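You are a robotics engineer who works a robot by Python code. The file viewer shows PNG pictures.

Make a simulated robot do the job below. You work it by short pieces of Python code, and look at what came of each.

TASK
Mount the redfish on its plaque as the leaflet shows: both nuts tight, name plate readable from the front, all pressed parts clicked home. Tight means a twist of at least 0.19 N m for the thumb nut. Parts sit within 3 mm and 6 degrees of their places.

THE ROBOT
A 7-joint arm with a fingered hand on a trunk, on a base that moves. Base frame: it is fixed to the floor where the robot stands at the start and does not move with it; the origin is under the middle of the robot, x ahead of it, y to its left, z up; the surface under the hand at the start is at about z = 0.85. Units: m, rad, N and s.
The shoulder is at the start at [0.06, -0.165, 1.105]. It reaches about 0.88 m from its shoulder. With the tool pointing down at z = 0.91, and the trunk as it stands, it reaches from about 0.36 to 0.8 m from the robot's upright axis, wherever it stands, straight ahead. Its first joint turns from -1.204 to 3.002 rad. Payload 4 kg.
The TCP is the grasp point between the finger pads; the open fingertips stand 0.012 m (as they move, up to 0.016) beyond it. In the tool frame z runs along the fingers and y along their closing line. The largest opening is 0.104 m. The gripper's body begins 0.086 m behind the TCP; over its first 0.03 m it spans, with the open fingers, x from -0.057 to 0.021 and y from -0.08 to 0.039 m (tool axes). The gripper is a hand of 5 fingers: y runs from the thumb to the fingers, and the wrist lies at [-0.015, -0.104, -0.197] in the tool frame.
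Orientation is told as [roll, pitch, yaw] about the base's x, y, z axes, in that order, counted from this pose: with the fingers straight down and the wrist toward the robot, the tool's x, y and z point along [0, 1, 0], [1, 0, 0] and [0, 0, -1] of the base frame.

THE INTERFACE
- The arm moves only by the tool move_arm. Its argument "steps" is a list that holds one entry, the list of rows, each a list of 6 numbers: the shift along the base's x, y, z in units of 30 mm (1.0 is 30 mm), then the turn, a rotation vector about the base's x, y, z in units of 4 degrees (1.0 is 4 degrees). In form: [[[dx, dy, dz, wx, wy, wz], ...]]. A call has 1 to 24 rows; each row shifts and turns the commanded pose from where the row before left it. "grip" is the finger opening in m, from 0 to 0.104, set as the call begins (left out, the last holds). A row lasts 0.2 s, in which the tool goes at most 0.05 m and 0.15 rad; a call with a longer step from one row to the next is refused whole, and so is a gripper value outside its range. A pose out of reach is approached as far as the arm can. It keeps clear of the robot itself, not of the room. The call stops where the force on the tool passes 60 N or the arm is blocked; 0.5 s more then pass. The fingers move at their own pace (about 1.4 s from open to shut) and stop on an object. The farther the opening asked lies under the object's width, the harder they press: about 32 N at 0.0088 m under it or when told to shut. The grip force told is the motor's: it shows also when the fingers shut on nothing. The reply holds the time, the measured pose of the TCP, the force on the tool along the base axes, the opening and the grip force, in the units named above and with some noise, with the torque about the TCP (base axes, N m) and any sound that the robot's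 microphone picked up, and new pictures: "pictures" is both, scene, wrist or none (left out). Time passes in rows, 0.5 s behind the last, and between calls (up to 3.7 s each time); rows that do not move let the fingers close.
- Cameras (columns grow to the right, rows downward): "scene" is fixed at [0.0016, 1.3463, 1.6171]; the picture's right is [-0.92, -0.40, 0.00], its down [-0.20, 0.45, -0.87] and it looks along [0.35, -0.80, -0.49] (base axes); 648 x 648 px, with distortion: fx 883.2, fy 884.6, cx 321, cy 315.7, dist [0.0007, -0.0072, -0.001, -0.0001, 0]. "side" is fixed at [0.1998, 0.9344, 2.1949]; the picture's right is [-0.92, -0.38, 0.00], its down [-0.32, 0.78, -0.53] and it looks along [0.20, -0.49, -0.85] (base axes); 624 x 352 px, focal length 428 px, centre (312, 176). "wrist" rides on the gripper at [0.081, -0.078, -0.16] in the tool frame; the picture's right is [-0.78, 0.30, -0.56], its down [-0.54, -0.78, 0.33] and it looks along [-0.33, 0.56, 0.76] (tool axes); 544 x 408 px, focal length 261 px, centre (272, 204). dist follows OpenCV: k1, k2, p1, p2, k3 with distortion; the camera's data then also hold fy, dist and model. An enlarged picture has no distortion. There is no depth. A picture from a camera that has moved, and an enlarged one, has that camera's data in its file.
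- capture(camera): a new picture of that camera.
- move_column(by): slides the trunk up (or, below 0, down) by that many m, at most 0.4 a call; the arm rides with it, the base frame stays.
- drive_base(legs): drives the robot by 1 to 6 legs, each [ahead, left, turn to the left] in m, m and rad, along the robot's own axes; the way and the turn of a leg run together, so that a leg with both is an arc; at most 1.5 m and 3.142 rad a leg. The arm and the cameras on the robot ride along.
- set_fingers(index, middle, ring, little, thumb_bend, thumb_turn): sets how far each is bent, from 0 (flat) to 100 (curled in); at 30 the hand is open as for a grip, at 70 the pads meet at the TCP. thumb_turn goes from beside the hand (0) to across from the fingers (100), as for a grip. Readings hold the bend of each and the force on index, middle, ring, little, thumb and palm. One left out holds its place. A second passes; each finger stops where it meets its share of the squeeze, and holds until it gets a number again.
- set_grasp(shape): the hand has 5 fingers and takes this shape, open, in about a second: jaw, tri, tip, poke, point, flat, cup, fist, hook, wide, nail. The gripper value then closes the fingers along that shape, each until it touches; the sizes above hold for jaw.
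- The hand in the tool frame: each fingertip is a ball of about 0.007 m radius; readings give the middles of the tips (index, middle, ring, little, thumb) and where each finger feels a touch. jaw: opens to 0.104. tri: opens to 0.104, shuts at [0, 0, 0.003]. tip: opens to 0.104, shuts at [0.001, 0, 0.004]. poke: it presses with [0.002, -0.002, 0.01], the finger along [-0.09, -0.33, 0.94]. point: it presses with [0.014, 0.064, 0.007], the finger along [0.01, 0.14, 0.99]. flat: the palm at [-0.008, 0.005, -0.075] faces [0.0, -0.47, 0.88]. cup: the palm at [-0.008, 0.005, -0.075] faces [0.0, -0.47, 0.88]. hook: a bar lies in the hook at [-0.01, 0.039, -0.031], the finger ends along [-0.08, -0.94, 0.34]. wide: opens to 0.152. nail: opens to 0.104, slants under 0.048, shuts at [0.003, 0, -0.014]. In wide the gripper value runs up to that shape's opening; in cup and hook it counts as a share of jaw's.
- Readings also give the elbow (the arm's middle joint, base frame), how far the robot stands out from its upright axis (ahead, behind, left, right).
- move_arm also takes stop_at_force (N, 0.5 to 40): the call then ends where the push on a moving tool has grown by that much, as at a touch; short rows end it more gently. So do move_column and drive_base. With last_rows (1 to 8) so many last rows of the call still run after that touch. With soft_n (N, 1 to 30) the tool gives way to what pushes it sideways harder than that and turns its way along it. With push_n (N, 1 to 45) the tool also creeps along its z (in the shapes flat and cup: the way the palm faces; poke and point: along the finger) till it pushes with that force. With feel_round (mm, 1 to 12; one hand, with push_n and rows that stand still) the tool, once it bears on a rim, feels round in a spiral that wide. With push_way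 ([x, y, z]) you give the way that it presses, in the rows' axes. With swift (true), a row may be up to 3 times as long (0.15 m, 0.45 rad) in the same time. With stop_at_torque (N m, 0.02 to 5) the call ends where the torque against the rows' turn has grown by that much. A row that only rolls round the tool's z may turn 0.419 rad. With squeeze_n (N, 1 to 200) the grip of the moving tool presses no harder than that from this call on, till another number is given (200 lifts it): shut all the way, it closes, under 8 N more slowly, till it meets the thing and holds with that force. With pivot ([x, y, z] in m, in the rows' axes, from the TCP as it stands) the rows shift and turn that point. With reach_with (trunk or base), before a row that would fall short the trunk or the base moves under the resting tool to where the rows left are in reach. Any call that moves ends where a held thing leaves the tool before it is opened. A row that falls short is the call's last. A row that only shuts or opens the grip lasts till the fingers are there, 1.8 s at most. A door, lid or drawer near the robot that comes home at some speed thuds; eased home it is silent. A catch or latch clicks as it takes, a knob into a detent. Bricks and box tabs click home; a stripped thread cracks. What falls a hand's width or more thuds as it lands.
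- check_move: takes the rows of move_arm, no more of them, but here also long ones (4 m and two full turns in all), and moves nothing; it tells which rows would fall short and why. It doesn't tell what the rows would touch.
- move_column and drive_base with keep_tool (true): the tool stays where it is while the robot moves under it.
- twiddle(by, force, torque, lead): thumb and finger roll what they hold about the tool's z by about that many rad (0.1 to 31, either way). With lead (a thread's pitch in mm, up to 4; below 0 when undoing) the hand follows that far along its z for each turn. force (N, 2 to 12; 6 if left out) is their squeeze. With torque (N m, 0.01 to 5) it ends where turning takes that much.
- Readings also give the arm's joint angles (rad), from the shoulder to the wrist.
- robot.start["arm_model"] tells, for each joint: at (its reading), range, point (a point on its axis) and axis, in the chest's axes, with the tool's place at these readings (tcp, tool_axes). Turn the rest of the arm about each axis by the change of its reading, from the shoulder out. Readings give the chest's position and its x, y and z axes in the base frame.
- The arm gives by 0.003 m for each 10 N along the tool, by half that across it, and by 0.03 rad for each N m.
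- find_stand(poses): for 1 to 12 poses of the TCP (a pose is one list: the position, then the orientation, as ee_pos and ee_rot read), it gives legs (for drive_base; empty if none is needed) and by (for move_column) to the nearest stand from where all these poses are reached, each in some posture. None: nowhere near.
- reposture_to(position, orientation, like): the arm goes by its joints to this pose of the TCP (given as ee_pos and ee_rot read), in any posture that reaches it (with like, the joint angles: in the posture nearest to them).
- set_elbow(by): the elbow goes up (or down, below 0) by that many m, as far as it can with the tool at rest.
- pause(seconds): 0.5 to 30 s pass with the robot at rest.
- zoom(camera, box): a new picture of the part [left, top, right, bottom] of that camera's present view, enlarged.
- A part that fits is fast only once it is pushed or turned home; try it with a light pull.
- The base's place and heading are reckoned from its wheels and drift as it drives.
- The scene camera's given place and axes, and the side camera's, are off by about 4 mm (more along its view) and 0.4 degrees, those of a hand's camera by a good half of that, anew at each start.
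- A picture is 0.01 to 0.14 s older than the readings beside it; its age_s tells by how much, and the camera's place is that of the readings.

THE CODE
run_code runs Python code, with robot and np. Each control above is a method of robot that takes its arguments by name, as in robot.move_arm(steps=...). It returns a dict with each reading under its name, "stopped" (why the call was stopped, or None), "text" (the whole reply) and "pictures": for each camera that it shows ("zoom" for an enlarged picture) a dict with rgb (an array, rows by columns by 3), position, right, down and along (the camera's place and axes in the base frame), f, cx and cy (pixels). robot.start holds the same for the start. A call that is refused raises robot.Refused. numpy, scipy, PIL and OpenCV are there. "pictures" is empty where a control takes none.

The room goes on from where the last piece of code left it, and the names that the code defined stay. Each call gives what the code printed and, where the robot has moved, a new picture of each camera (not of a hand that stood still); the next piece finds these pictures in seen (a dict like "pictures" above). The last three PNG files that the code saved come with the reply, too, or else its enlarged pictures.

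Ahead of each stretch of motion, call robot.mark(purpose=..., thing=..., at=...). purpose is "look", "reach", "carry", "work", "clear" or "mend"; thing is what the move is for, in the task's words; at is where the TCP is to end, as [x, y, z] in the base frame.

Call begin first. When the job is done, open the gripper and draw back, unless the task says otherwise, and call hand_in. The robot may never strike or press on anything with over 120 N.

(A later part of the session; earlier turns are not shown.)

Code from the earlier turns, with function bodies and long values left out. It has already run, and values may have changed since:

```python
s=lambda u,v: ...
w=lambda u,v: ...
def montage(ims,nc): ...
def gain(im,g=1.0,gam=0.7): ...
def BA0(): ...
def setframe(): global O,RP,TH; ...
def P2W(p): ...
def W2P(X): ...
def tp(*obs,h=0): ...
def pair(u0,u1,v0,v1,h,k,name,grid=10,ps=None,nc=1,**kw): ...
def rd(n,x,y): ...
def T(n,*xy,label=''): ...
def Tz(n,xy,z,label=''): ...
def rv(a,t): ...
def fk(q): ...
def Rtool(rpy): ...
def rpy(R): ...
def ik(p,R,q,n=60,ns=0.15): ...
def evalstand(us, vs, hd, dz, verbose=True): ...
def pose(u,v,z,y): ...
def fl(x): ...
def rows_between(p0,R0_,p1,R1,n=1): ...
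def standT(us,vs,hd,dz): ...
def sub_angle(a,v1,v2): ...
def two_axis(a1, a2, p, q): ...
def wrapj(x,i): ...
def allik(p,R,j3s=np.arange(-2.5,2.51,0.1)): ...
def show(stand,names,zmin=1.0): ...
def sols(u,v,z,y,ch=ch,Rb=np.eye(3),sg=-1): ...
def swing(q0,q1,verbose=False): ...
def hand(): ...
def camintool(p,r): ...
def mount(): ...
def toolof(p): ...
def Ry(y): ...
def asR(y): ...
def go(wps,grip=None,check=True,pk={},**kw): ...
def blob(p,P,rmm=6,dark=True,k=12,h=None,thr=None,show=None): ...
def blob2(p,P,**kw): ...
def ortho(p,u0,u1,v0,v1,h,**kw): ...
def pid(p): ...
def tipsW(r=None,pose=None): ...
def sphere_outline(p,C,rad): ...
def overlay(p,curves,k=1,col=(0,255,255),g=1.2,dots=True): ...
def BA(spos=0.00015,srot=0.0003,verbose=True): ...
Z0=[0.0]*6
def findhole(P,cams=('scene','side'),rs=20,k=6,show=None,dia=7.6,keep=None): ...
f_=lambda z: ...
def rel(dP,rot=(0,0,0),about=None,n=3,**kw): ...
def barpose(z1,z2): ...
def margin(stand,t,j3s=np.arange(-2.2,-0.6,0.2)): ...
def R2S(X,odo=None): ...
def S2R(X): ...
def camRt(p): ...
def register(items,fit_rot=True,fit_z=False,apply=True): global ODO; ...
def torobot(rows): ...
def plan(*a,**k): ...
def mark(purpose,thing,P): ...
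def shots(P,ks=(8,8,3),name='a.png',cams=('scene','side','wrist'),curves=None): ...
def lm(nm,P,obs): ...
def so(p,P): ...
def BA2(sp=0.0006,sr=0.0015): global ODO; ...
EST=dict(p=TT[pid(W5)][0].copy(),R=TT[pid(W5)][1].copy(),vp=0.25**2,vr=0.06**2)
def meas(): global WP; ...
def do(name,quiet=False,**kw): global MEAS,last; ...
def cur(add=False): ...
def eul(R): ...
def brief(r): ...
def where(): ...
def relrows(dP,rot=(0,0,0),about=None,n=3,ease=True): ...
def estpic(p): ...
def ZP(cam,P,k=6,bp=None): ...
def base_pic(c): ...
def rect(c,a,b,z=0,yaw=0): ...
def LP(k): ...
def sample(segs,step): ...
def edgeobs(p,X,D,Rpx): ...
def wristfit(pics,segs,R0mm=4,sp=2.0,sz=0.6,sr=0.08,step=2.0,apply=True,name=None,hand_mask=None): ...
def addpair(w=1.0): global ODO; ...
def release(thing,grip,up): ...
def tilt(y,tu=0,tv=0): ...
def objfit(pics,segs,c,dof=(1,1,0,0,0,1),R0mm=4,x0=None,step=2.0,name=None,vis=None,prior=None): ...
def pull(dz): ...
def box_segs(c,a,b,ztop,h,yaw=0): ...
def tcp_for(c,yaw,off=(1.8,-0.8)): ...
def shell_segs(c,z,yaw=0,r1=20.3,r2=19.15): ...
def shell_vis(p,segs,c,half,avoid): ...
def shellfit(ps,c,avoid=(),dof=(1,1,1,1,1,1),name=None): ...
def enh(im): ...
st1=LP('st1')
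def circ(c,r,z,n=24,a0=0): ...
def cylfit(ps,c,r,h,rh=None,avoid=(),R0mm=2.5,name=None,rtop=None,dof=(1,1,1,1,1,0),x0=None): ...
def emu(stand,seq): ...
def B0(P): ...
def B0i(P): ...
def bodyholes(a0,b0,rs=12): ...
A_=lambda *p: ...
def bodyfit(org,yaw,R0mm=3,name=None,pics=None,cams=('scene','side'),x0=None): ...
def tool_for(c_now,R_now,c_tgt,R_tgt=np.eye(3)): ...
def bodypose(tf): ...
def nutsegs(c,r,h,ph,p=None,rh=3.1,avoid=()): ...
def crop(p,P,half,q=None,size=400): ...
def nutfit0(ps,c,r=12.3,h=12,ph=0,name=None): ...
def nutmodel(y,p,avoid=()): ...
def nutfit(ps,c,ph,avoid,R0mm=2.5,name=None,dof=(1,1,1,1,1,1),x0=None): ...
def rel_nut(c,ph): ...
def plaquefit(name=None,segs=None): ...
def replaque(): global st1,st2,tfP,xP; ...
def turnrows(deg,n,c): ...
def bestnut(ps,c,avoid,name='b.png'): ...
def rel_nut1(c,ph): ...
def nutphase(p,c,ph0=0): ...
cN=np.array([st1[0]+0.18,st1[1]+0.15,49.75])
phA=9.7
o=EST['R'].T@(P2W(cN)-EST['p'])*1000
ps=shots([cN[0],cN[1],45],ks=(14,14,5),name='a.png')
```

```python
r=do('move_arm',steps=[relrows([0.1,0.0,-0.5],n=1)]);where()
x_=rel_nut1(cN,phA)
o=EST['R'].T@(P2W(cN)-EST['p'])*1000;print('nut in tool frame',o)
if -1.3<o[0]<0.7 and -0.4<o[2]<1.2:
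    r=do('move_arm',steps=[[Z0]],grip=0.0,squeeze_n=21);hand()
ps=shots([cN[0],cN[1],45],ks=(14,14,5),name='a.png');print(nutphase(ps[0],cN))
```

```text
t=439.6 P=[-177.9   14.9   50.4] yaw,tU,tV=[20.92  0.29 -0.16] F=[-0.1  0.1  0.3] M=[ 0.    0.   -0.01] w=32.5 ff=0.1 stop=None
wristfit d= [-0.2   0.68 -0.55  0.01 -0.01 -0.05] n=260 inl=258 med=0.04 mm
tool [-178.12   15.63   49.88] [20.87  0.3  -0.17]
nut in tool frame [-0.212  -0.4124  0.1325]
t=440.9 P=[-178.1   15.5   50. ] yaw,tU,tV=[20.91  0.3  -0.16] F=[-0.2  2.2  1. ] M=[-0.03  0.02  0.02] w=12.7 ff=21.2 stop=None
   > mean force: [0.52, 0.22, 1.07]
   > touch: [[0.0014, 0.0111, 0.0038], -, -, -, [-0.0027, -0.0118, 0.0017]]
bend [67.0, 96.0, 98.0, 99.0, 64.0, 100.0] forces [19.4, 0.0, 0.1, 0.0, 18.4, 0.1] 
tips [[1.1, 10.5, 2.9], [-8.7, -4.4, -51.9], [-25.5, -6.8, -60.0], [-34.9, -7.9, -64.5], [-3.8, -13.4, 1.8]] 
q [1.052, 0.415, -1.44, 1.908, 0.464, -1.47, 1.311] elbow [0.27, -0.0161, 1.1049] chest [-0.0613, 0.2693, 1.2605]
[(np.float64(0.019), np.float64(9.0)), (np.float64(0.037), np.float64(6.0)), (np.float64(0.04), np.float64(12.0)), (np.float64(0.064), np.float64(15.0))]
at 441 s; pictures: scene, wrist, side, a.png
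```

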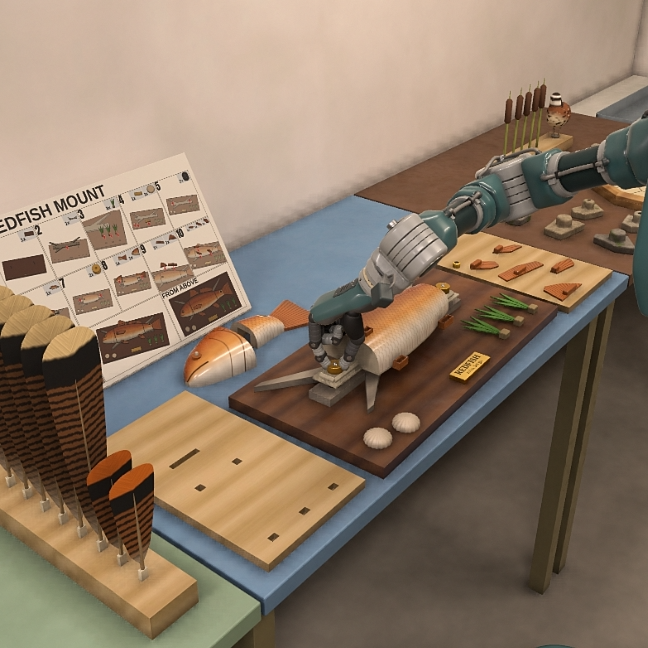

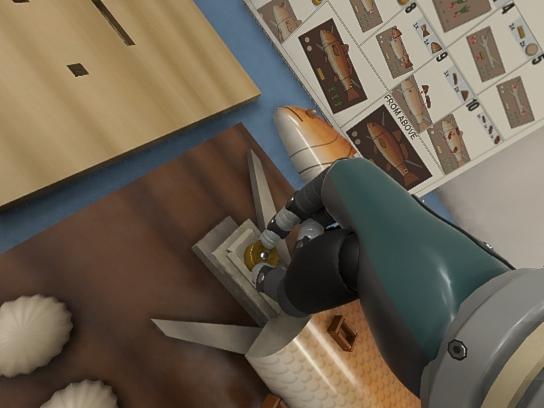

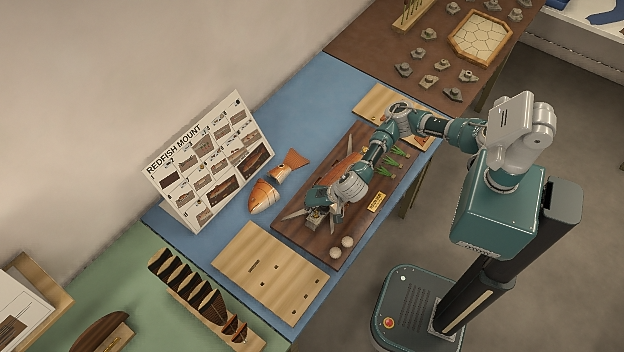

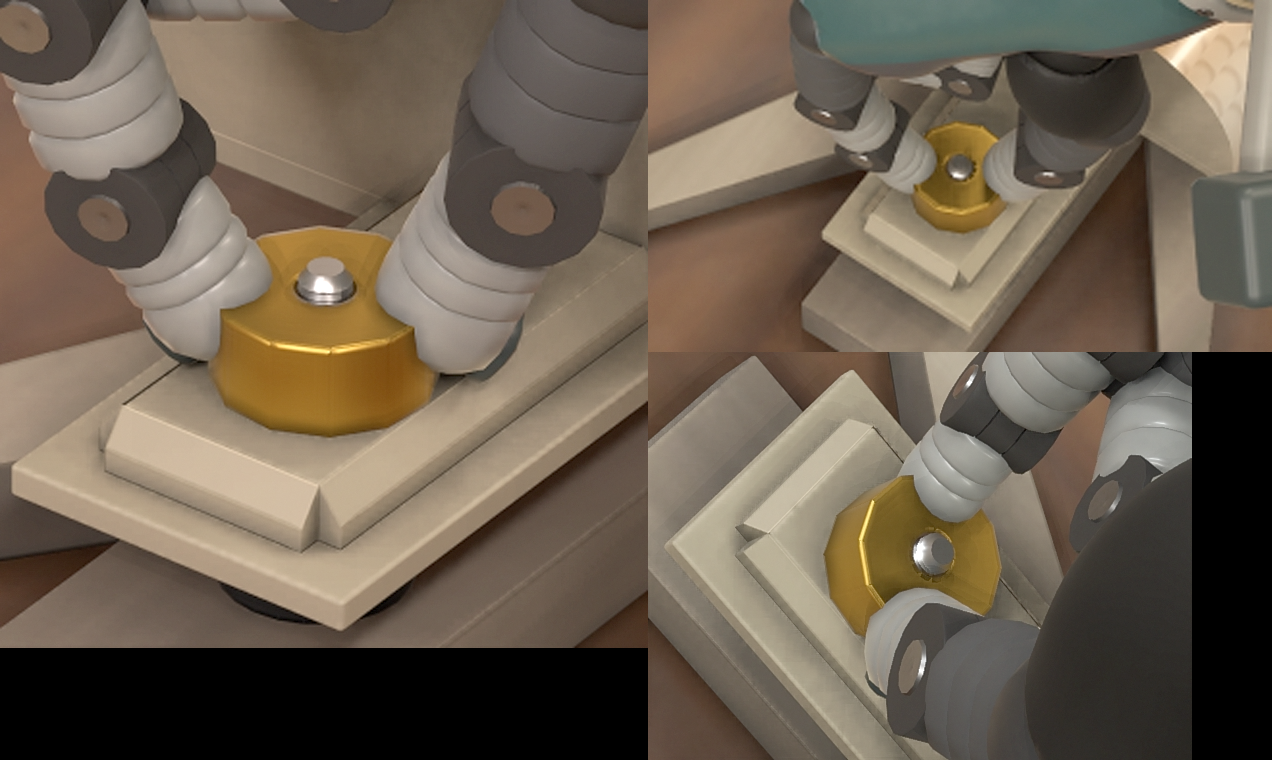

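```python
r=do('move_arm',steps=[[Z0]],grip=0.029)
r=do('move_arm',steps=[[Z0]],grip=0.0,squeeze_n=10);hand()
print(nutphase(ZP('scene',cN-[0,0,5],k=14),cN))
mark('work','thumb nut',W2P(EST['p']))
r=do('move_arm',steps=[turnrows(-8,3,cN)],stop_at_torque=0.15);where();hand()
ps=shots([cN[0],cN[1],45],ks=(14,14,5),name='a.png');print(nutphase(ps[0],cN))
```

```text
t=442.4 P=[-178.    15.4   49.9] yaw,tU,tV=[20.94  0.28 -0.15] F=[-0.   0.1  0.2] M=[0.03 0.02 0.01] w=32.1 ff=0.1 stop=None
   > mean force: [1.07, 0.14, 1.88]
t=443.8 P=[-178.    15.3   50.1] yaw,tU,tV=[20.95  0.29 -0.13] F=[0.1 0.4 1.5] M=[-0.06  0.04  0.07] w=15.8 ff=9.8 stop=None
   > mean force: [0.23, 0.1, 1.0]
   > touch: [[0.0025, 0.0113, 0.0032], -, -, -, [-0.0016, -0.0127, 0.0019]]
bend [67.0, 97.0, 99.0, 100.0, 64.0, 100.0] forces [8.6, 0.0, 0.0, 0.0, 8.9, 0.0] 
tips [[2.2, 12.5, 3.0], [-7.8, -4.0, -53.8], [-25.0, -6.5, -62.0], [-34.4, -7.5, -66.3], [-1.0, -14.4, 1.9]] 
q [1.052, 0.415, -1.44, 1.908, 0.466, -1.47, 1.311] elbow [0.2714, -0.0156, 1.1028] chest [-0.0616, 0.2692, 1.2605]
[(np.float64(0.026), np.float64(9.0)), (np.float64(0.032), np.float64(6.0)), (np.float64(0.045), np.float64(12.0)), (np.float64(0.056), np.float64(3.0))]
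t=445.9 P=[-178.1   15.3   50.2] yaw,tU,tV=[12.96  0.29 -0.12] F=[-0.3  0.9  1.5] M=[-0.12 -0.08  0.04] w=14.2 ff=9.7 stop=None
   > touch: [[0.0015, 0.0099, 0.0041], -, -, -, [-0.0022, -0.012, 0.0024]]
bend [67.0, 100.0, 100.0, 100.0, 64.0, 100.0] forces [7.8, 0.1, 0.0, 0.0, 8.6, 0.0] 
tips [[2.6, 11.8, 3.1], [-7.6, -1.8, -58.2], [-24.7, -4.0, -65.3], [-37.1, -5.3, -69.8], [-2.8, -14.8, 2.2]] 
q [1.033, 0.372, -1.422, 1.887, 0.429, -1.578, 1.419] elbow [0.2723, -0.0017, 1.0984] chest [-0.0618, 0.2696, 1.2605]
[(np.float64(0.027), np.float64(0.0)), (np.float64(0.027), np.float64(3.0)), (np.float64(0.043), np.float64(27.0)), (np.float64(0.062), np.float64(6.0))]
at 448 s; pictures: scene, wrist, side, a.png
```

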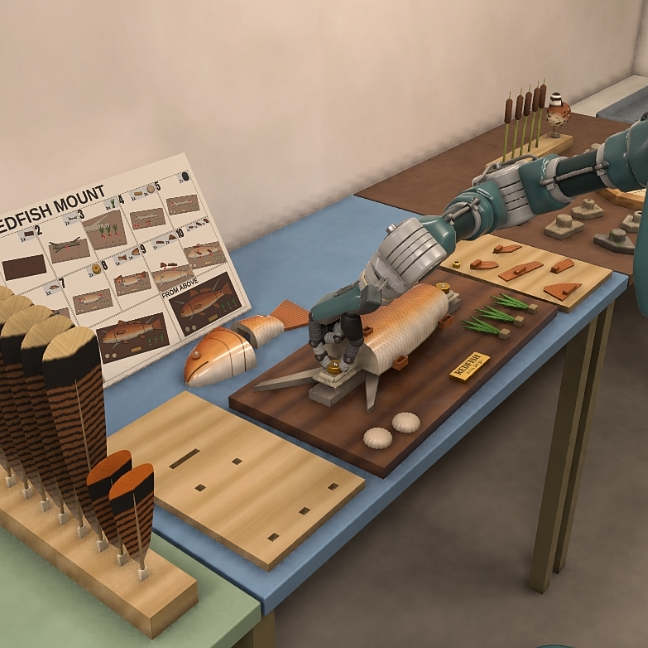

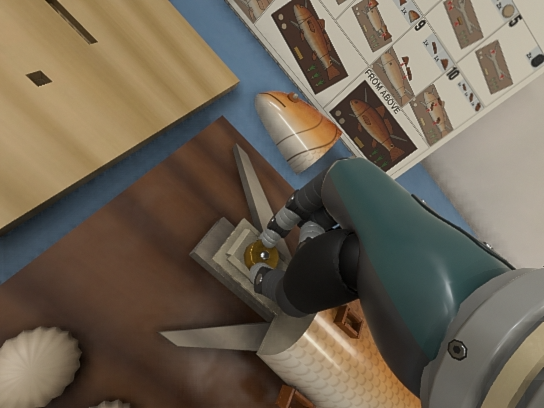

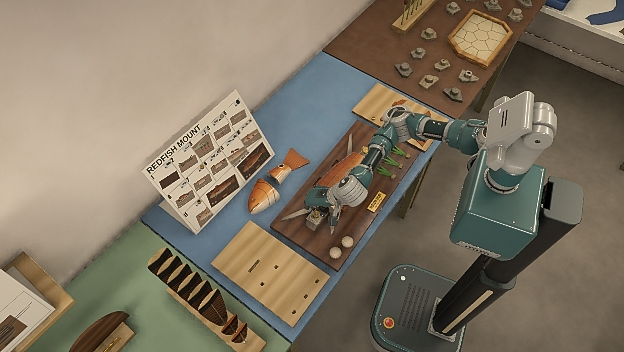

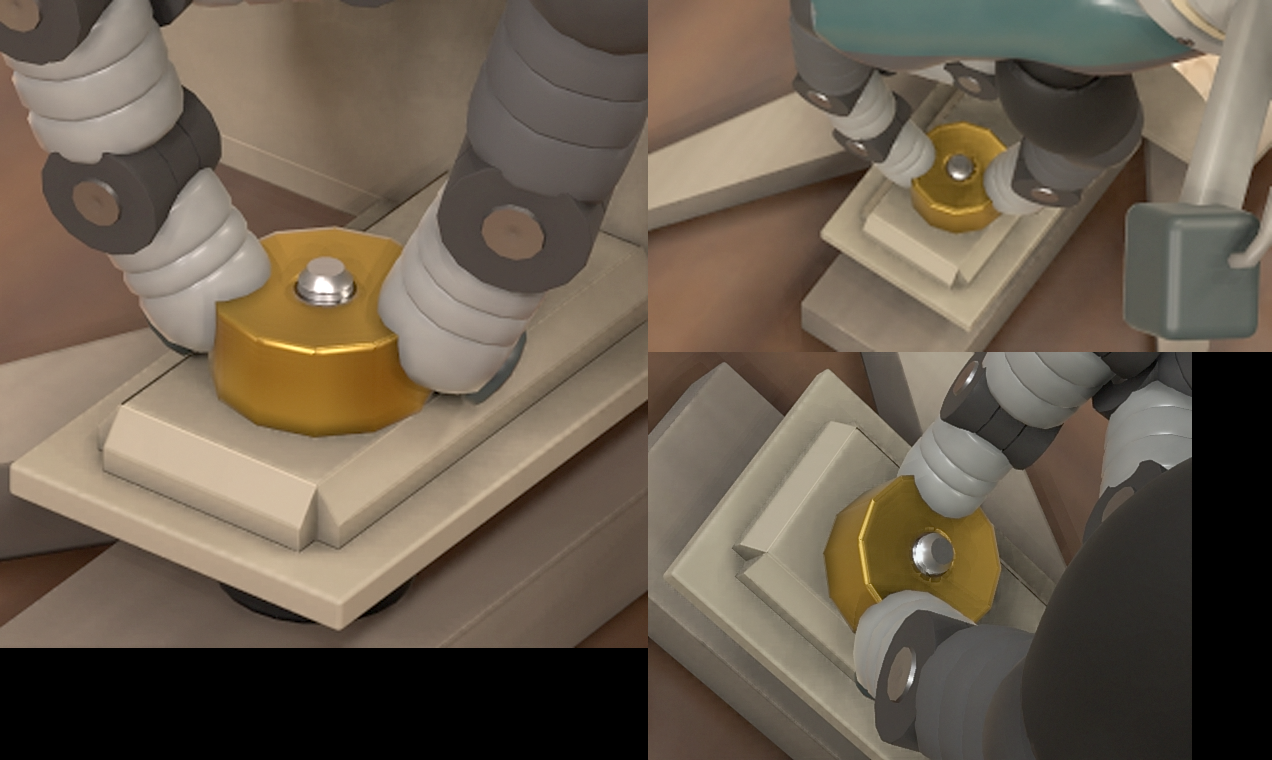

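```python
r=do('twiddle',by=1.3,force=5,torque=0.07,lead=0.1);where();hand();print(r['text'].split('\n')[-4:])
replaque();cN=np.array([st1[0]+0.18,st1[1]+0.15,49.75])
ps=shots([cN[0],cN[1],45],ks=(14,14,5),name='b.png');print(nutphase(ps[0],cN))
x,top,bot=nutfit(ps[:2],cN,6.6,avoid=(103,-77))
x_=rel_nut1(cN,6.6+x[5])
o=EST['R'].T@(P2W(cN)-EST['p'])*1000;print('nut in tool frame',o)
```

```text
t=464.6 P=[-177.7   14.5   52.4] yaw,tU,tV=[12.33  0.26 -0.18] F=[0.9 0.2 0.7] M=[ 0.   -0.01  0.  ] w=34.0 ff=0.1 stop=the twist at the wrist rose to the torque asked for
   > fingers rolled: 1.187
   > strokes: 2
   > stopped: the twist at the wrist rose to the torque asked for
bend [56.0, 93.0, 95.0, 96.0, 57.0, 100.0] forces [0.0, 0.1, 0.0, 0.0, 0.0, 0.0] 
tips [[-0.1, 24.0, 3.9], [-7.8, -3.9, -47.2], [-25.6, -6.9, -55.5], [-36.9, -8.2, -62.2], [0.1, -24.3, 2.6]] 
q [1.023, 0.367, -1.412, 1.89, 0.422, -1.597, 1.421] elbow [0.2716, 0.0006, 1.0968] chest [-0.0615, 0.2695, 1.2605]
['chest axes: [[1.0, -0.0082, -0.0026], [0.0082, 1.0, 0.0014], [0.0026, -0.0014, 1.0]]', 'fingers rolled: 1.187', 'strokes: 2', 'stopped: the twist at the wrist rose to the torque asked for']
objfit [ 0.7  -2.51  0.    0.    0.    0.79] ['scene n=40 inl=40 med=0.05', 'scene n=45 inl=45 med=0.03', 'scene n=56 inl=56 med=0.02', 'scene n=47 inl=47 med=0.06', 'scene n=29 inl=28 med=0.02', 'side n=68 inl=68 med=0.01', 'side n=61 inl=60 med=0.01', 'side n=61 inl=57 med=0.01', 'side n=36 inl=36 med=0.00', 'side n=63 inl=57 med=0.19']
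studs [-177.8111   15.1722   52.3328] [143.543   19.6873  52.334 ]
[(np.float64(0.019), np.float64(24.0)), (np.float64(0.031), np.float64(21.0)), (np.float64(0.06), np.float64(27.0)), (np.float64(0.065), np.float64(18.0))]
objfit [-0.12 -0.07  0.1   1.36  1.24  0.87] ['scene n=97 inl=88 med=0.11', 'side n=99 inl=82 med=0.12']
top [-177.75   15.26   49.85] bottom [-177.99   15.51   39.01]
wristfit d= [-0.13  0.38 -0.97  0.    0.01 -0.21] n=288 inl=269 med=0.07 mm
tool [-177.86   14.91   51.38] [12.12  0.26 -0.16]
nut in tool frame [-0.3068  0.3454  1.6359]
at 465 s; pictures: scene, wrist, side, b.png, a.png
```

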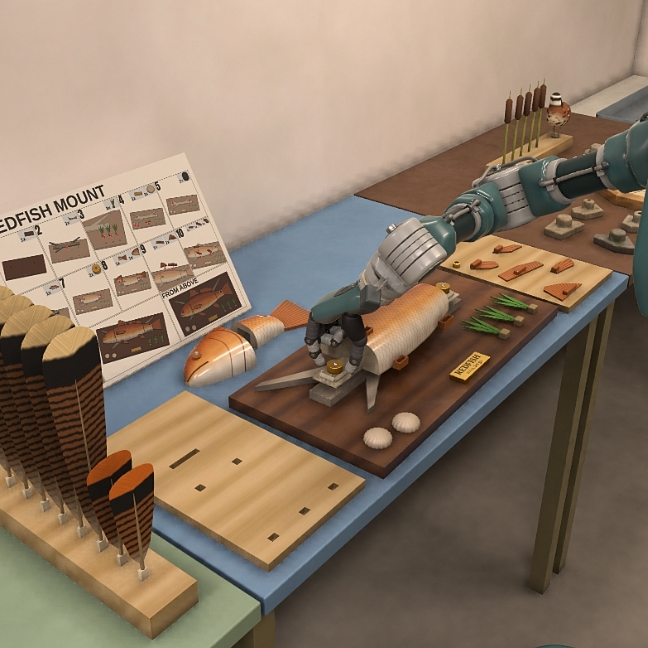

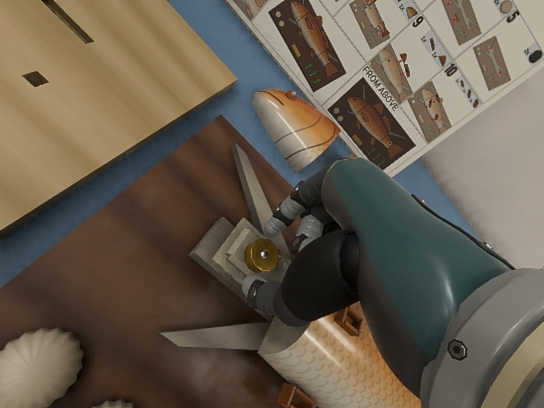

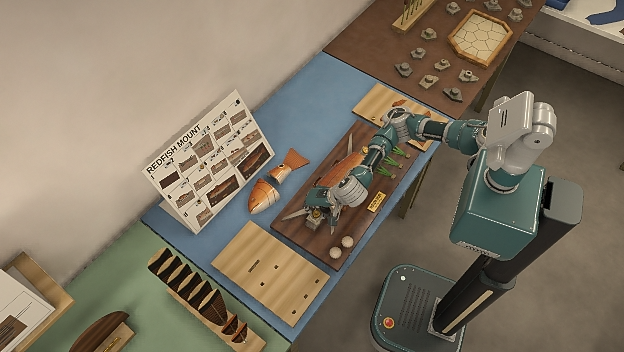

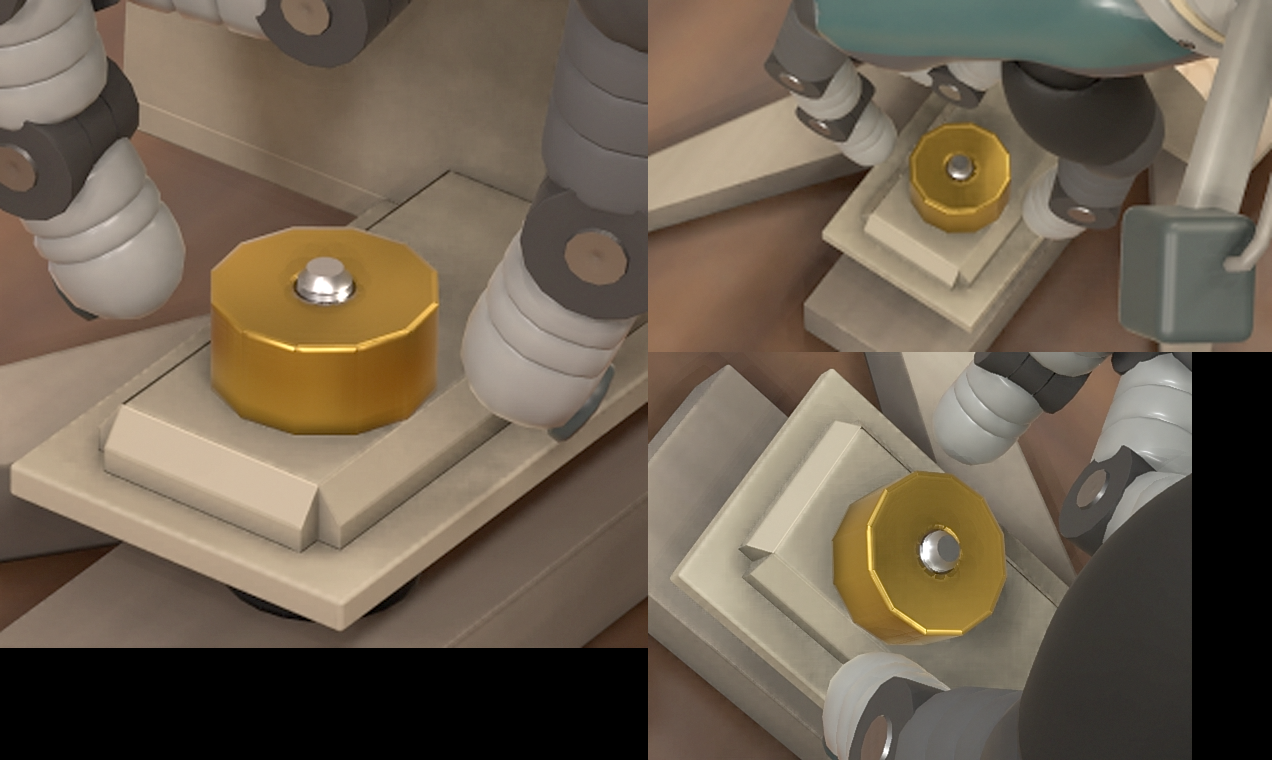

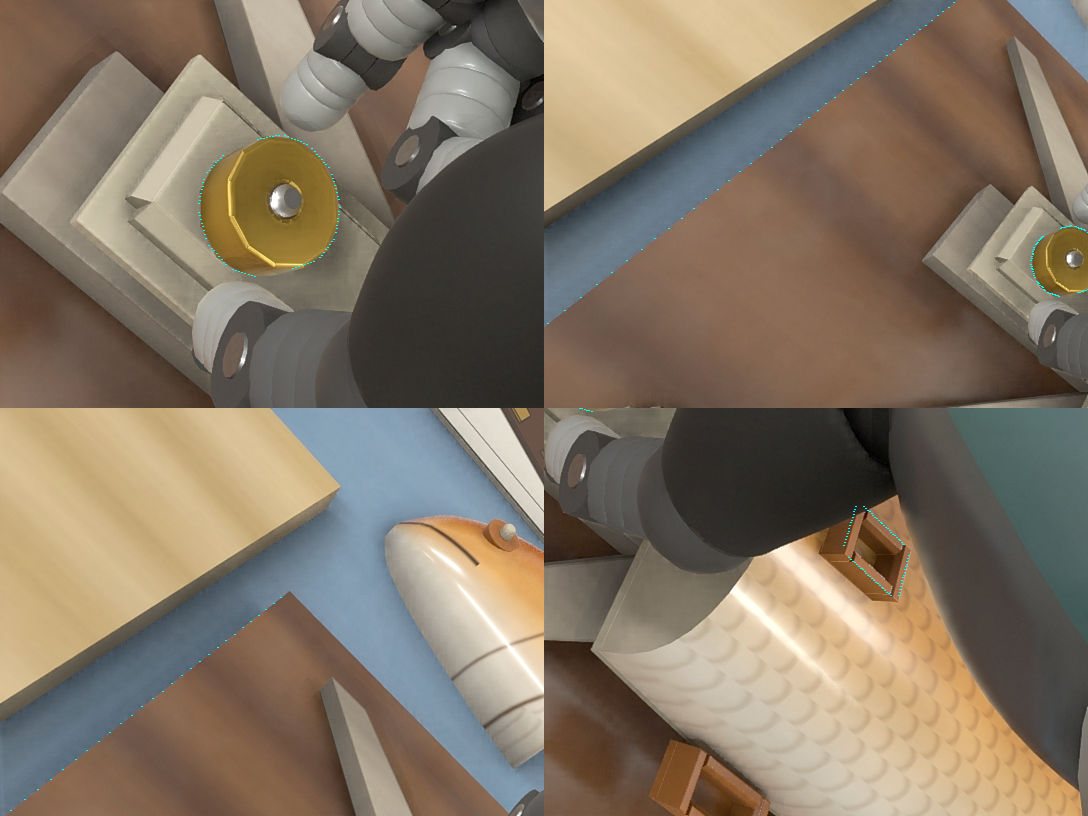

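```python
KEEP={'snug23':ps}
x,top,bot=nutfit(ps[:2],cN,23,avoid=(103,-77));phA=23+x[5]
r=do('move_arm',steps=[relrows([0.1,0.2,-1.1],n=1)],squeeze_n=200);where();hand()
x_=rel_nut1(cN,phA)
o=EST['R'].T@(P2W(cN)-EST['p'])*1000;print('nut in tool frame',o)
```

```text
objfit [-0.01 -0.08  0.02  0.86  1.14 -0.23] ['scene n=126 inl=118 med=0.06', 'side n=126 inl=105 med=0.11']
top [-177.64   15.24   49.77] bottom [-177.86   15.41   38.93]
t=465.0 P=[-177.8   15.1   50.3] yaw,tU,tV=[12.22  0.28 -0.15] F=[-0.5  0.9  0. ] M=[0.01 0.01 0.04] w=34.0 ff=0.1 stop=None
bend [56.0, 93.0, 95.0, 96.0, 57.0, 100.0] forces [0.0, 0.0, 0.0, 0.1, 0.1, 0.0] 
tips [[-0.1, 24.0, 3.9], [-7.8, -3.9, -47.2], [-25.6, -6.9, -55.5], [-36.9, -8.2, -62.2], [0.1, -24.3, 2.6]] 
q [1.021, 0.367, -1.412, 1.887, 0.419, -1.592, 1.419] elbow [0.2704, 0.0003, 1.0934] chest [-0.0615, 0.2695, 1.2605]
wristfit d= [-0.01  0.62  0.04  0.01  0.   -0.01] n=251 inl=249 med=0.05 mm
tool [-177.82   15.72   50.34] [12.21  0.29 -0.15]
nut in tool frame [-0.0947 -0.4267  0.5884]
at 465 s; pictures: scene, wrist, side, a.png
```

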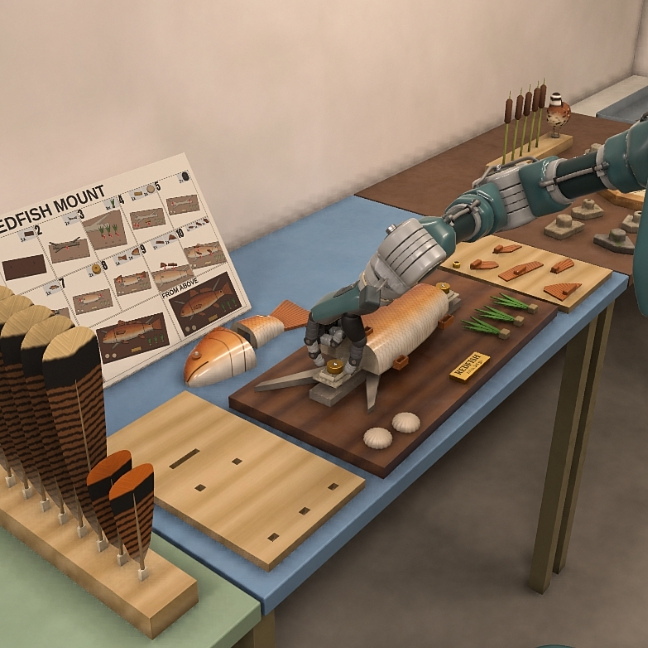

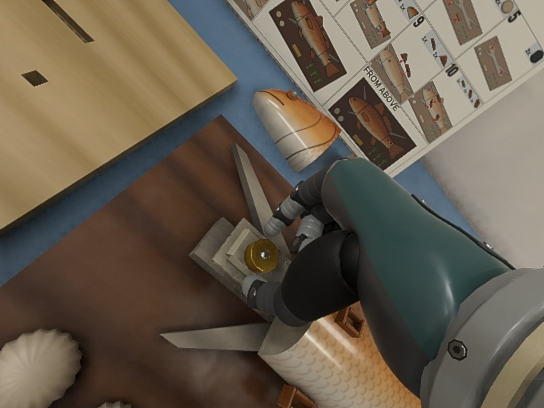

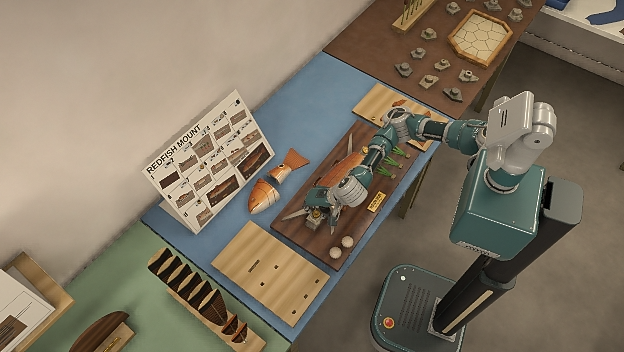

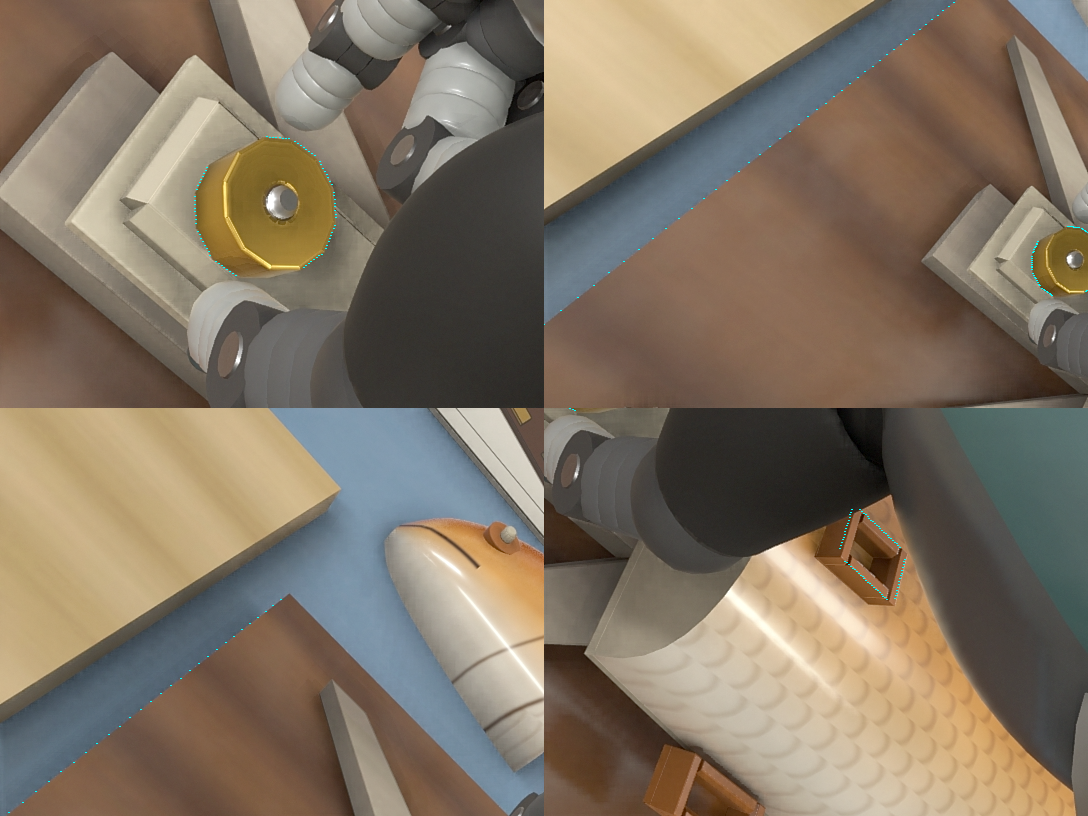

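```python
r=do('twiddle',by=0.9,force=4);where();hand();print(r['text'].split('\n')[-3:])
ps=shots([cN[0],cN[1],45],ks=(14,14,5),name='b.png');nph=nutphase(ps[0],cN);print(nph)
x,top,bot=nutfit(ps[:2],cN,nph[0][1],avoid=(103,-77));phA=nph[0][1]+x[5];print('phase',phA)
x_=rel_nut1(cN,phA)
o=EST['R'].T@(P2W(cN)-EST['p'])*1000;print('nut in tool frame',o)
```

```text
t=476.2 P=[-176.6   14.2   50.1] yaw,tU,tV=[12.26  0.32 -0.14] F=[ 0.2  0.3 -0.5] M=[-0.02  0.01  0.  ] w=26.3 ff=0.1 stop=None
   > mean force: [0.26, -0.31, 0.41]
   > fingers rolled: 0.908
   > strokes: 4
bend [60.0, 93.0, 95.0, 96.0, 63.0, 100.0] forces [0.0, 0.1, 0.0, 0.0, 0.0, 0.1] 
tips [[6.8, 19.4, 4.1], [-8.0, -2.3, -46.7], [-25.6, -6.9, -55.5], [-35.4, -7.4, -62.4], [-5.9, -21.3, 2.4]] 
q [1.021, 0.367, -1.412, 1.888, 0.419, -1.593, 1.421] elbow [0.2704, 0.0003, 1.0934] chest [-0.0615, 0.2694, 1.2604]
['chest axes: [[1.0, -0.0087, -0.0026], [0.0087, 1.0, 0.0014], [0.0026, -0.0014, 1.0]]', 'fingers rolled: 0.908', 'strokes: 4']
[(np.float64(0.017), np.float64(3.0)), (np.float64(0.037), np.float64(0.0)), (np.float64(0.055), np.float64(27.0)), (np.float64(0.058), np.float64(6.0))]
objfit [ 0.04 -0.03  0.    0.63  0.89 -0.39] ['scene n=116 inl=109 med=0.06', 'side n=117 inl=93 med=0.11']
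top [-177.59   15.29   49.75] bottom [-177.76   15.41   38.9 ]
phase 2.605252985513024
wristfit d= [-0.55  1.2  -0.58 -0.1  -0.1  -0.06] n=250 inl=247 med=0.07 mm
tool [-177.17   15.43   49.56] [12.2   0.22 -0.24]
nut in tool frame [ 0.47   -0.0128 -0.1892]
at 476 s; pictures: scene, wrist, side, b.png, a.png
```

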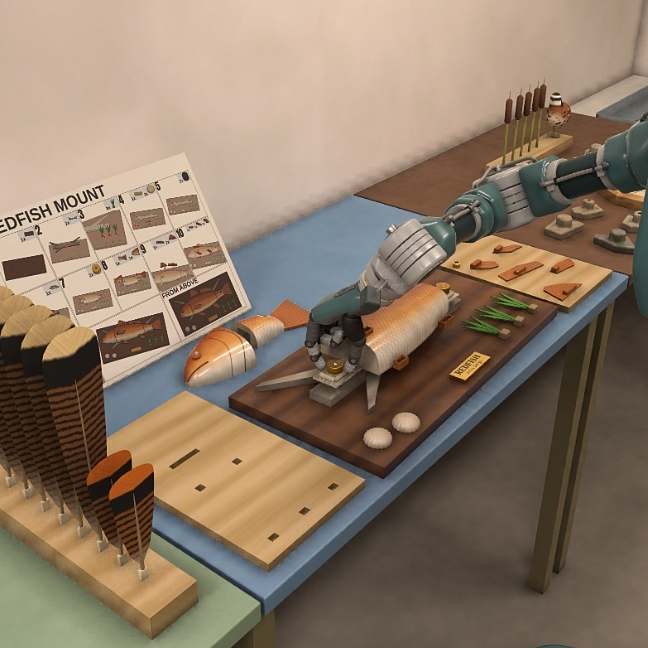

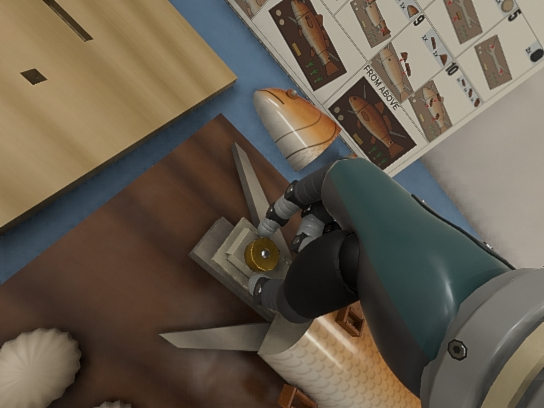

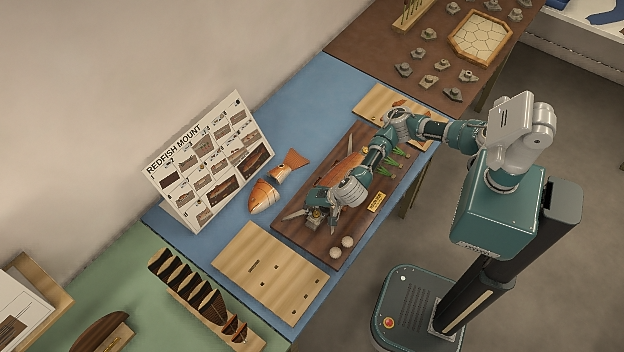

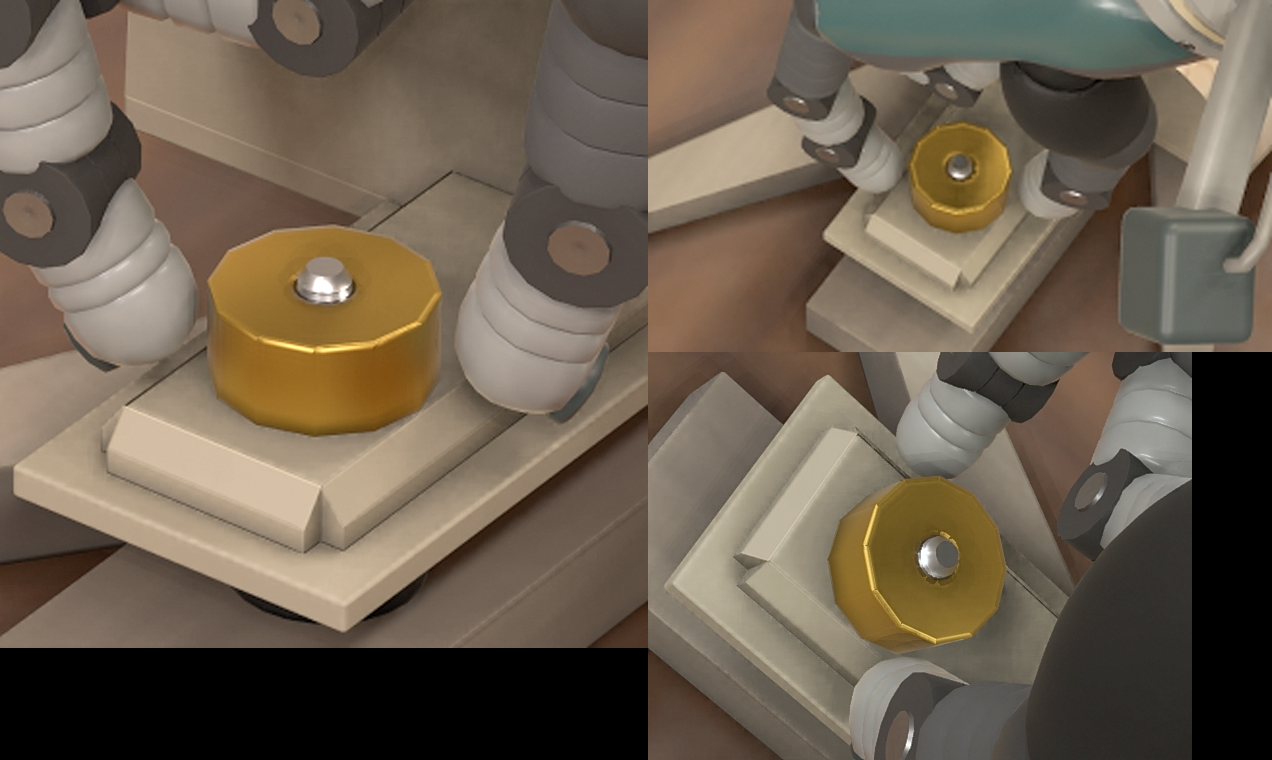

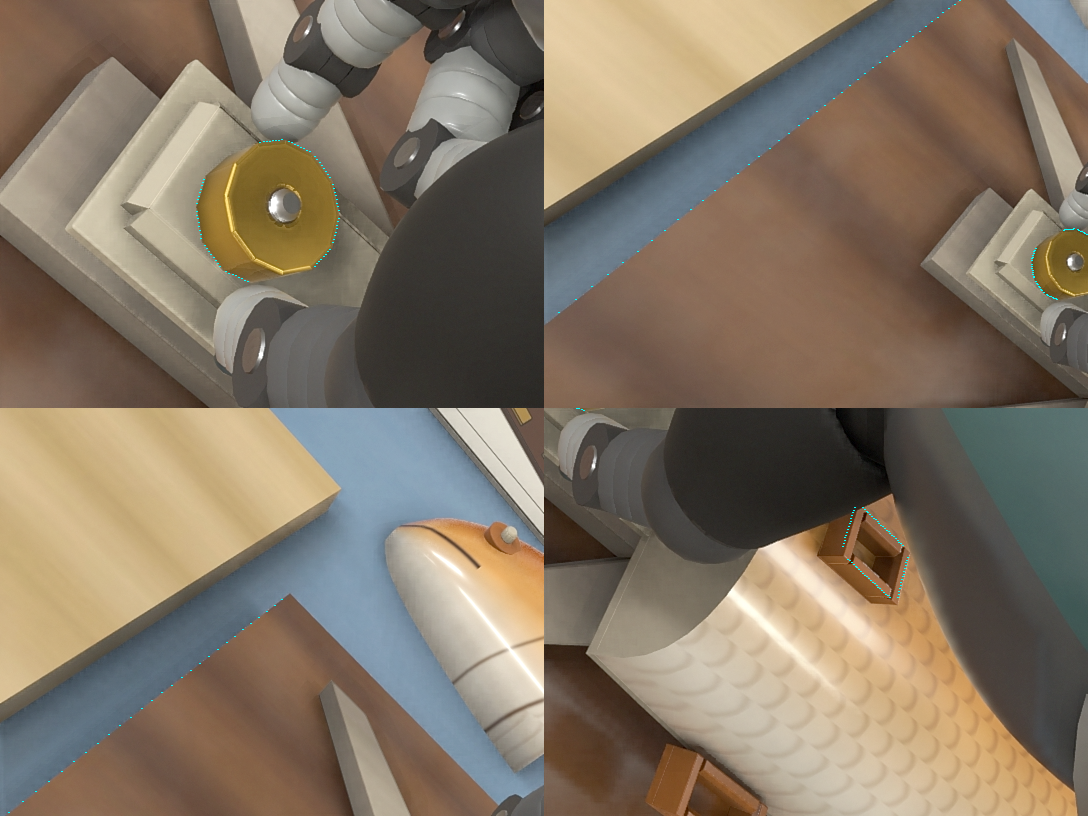

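```python
KEEP['ph2.6']=ps
r=do('move_arm',steps=[[Z0]],grip=0.0,squeeze_n=12);hand()
ps=shots([cN[0],cN[1],45],ks=(14,14,5),name='b.png');print(nutphase(ps[0],cN))
```

```text
t=477.5 P=[-176.8   14.5   49.7] yaw,tU,tV=[12.21  0.26 -0.18] F=[ 2.9 -2.8  0.2] M=[-0.06  0.02 -0.07] w=18.7 ff=11.9 stop=None
   > mean force: [-1.5, -0.61, 0.1]
   > touch: [[0.0009, 0.013, 0.0036], -, -, -, [-0.0006, -0.0119, 0.0033]]
bend [62.0, 97.0, 99.0, 100.0, 64.0, 100.0] forces [10.1, 0.0, 0.0, 0.0, 12.7, 0.0] 
tips [[-0.1, 16.2, 3.7], [-9.4, -2.7, -53.7], [-25.3, -7.4, -60.8], [-36.4, -7.6, -66.8], [-1.0, -16.7, 3.3]] 
q [1.019, 0.367, -1.414, 1.888, 0.419, -1.593, 1.421] elbow [0.271, -0.0005, 1.0916] chest [-0.0617, 0.2681, 1.2608]
[(np.float64(0.016), np.float64(3.0)), (np.float64(0.027), np.float64(0.0)), (np.float64(0.051), np.float64(6.0)), (np.float64(0.055), np.float64(27.0))]
at 477 s; pictures: scene, wrist, side, b.png
```

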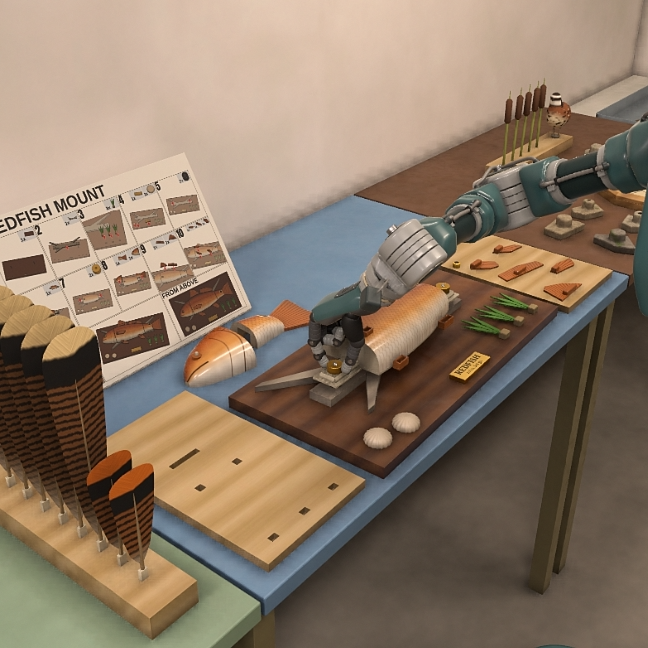

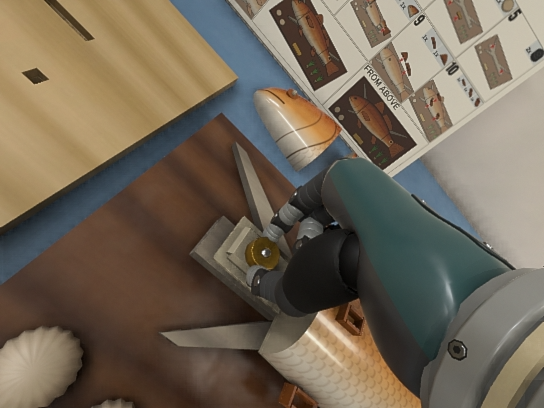

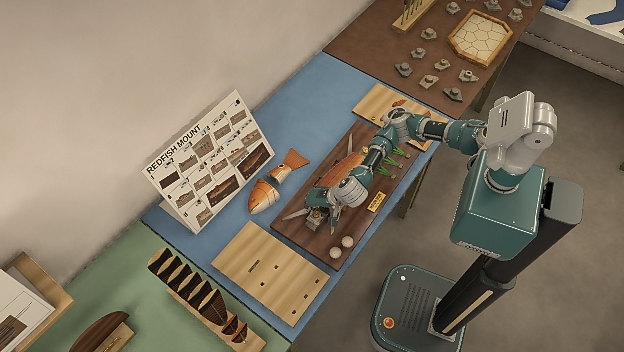

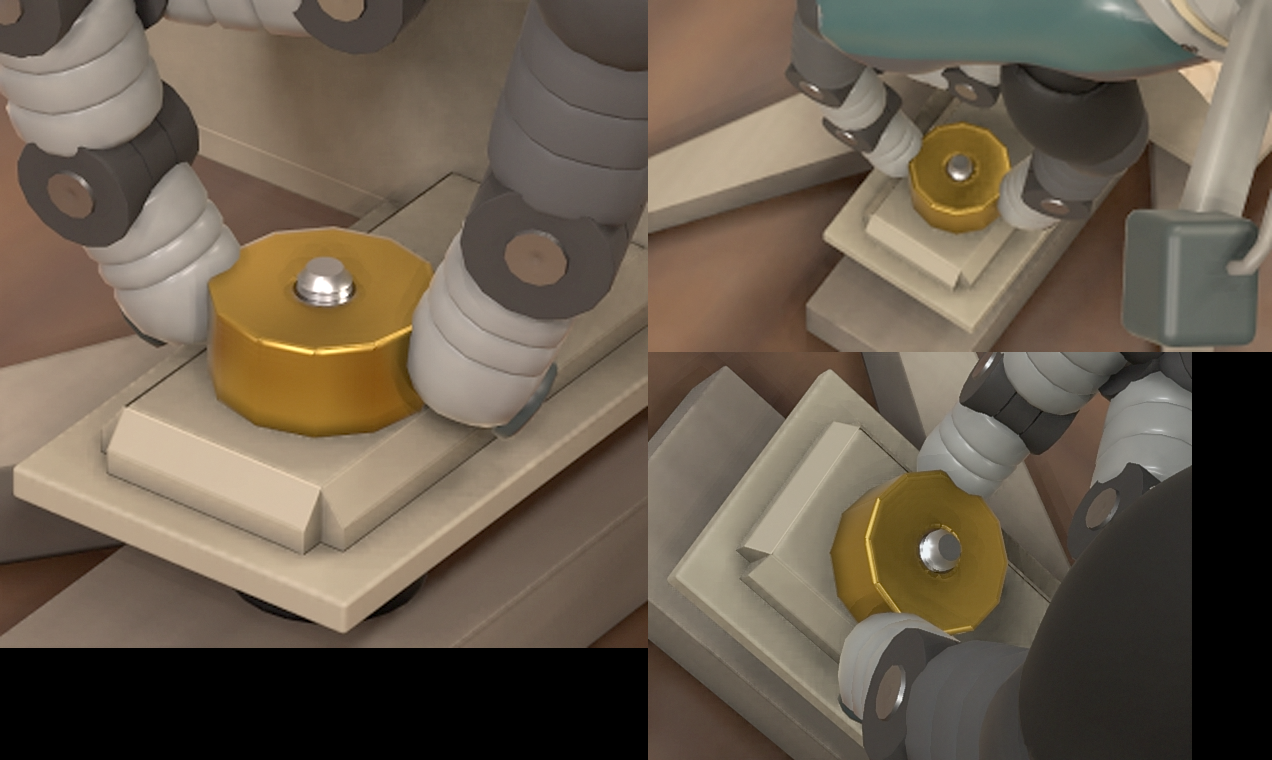

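```python
rows=turnrows(-7.5,6,cN)+[[0,0,0]+list(r_[3:]) for r_ in turnrows(-20,5,cN)]
r=do('move_arm',steps=[rows],grip=0.0,squeeze_n=24,stop_at_torque=0.30);where();hand();print([l for l in r['text'].split('\n') if 'heard' in l or 'moment' in l])
ps=shots([cN[0],cN[1],45],ks=(14,14,5),name='b.png');print(nutphase(ps[0],cN))
```

```text
t=480.3 P=[-178.7   13.2   49.5] yaw,tU,tV=[-14.85   0.6   -0.35] F=[-1.1 -0.2 -0.5] M=[ 0.04 -0.    0.13] w=16.5 ff=24.2 stop=None
   > touch: [[0.0001, 0.0123, 0.0028], -, -, -, [-0.0046, -0.0094, 0.003]]
bend [63.0, 100.0, 100.0, 100.0, 65.0, 100.0] forces [22.9, 0.0, 0.0, 0.0, 22.7, 0.0] 
tips [[0.8, 16.6, 3.6], [-9.2, -1.5, -59.1], [-24.8, -4.8, -66.3], [-37.0, -6.2, -71.0], [-6.2, -15.0, 3.1]] 
q [0.972, 0.208, -1.36, 1.765, 0.347, -1.923, 1.754] elbow [0.2704, 0.0516, 1.0729] chest [-0.0616, 0.2697, 1.2601]
['moment: [-0.01, -0.04, 0.13]']
[(np.float64(0.027), np.float64(0.0)), (np.float64(0.033), np.float64(3.0)), (np.float64(0.053), np.float64(6.0)), (np.float64(0.053), np.float64(27.0))]
at 480 s; pictures: scene, wrist, side, b.png
```

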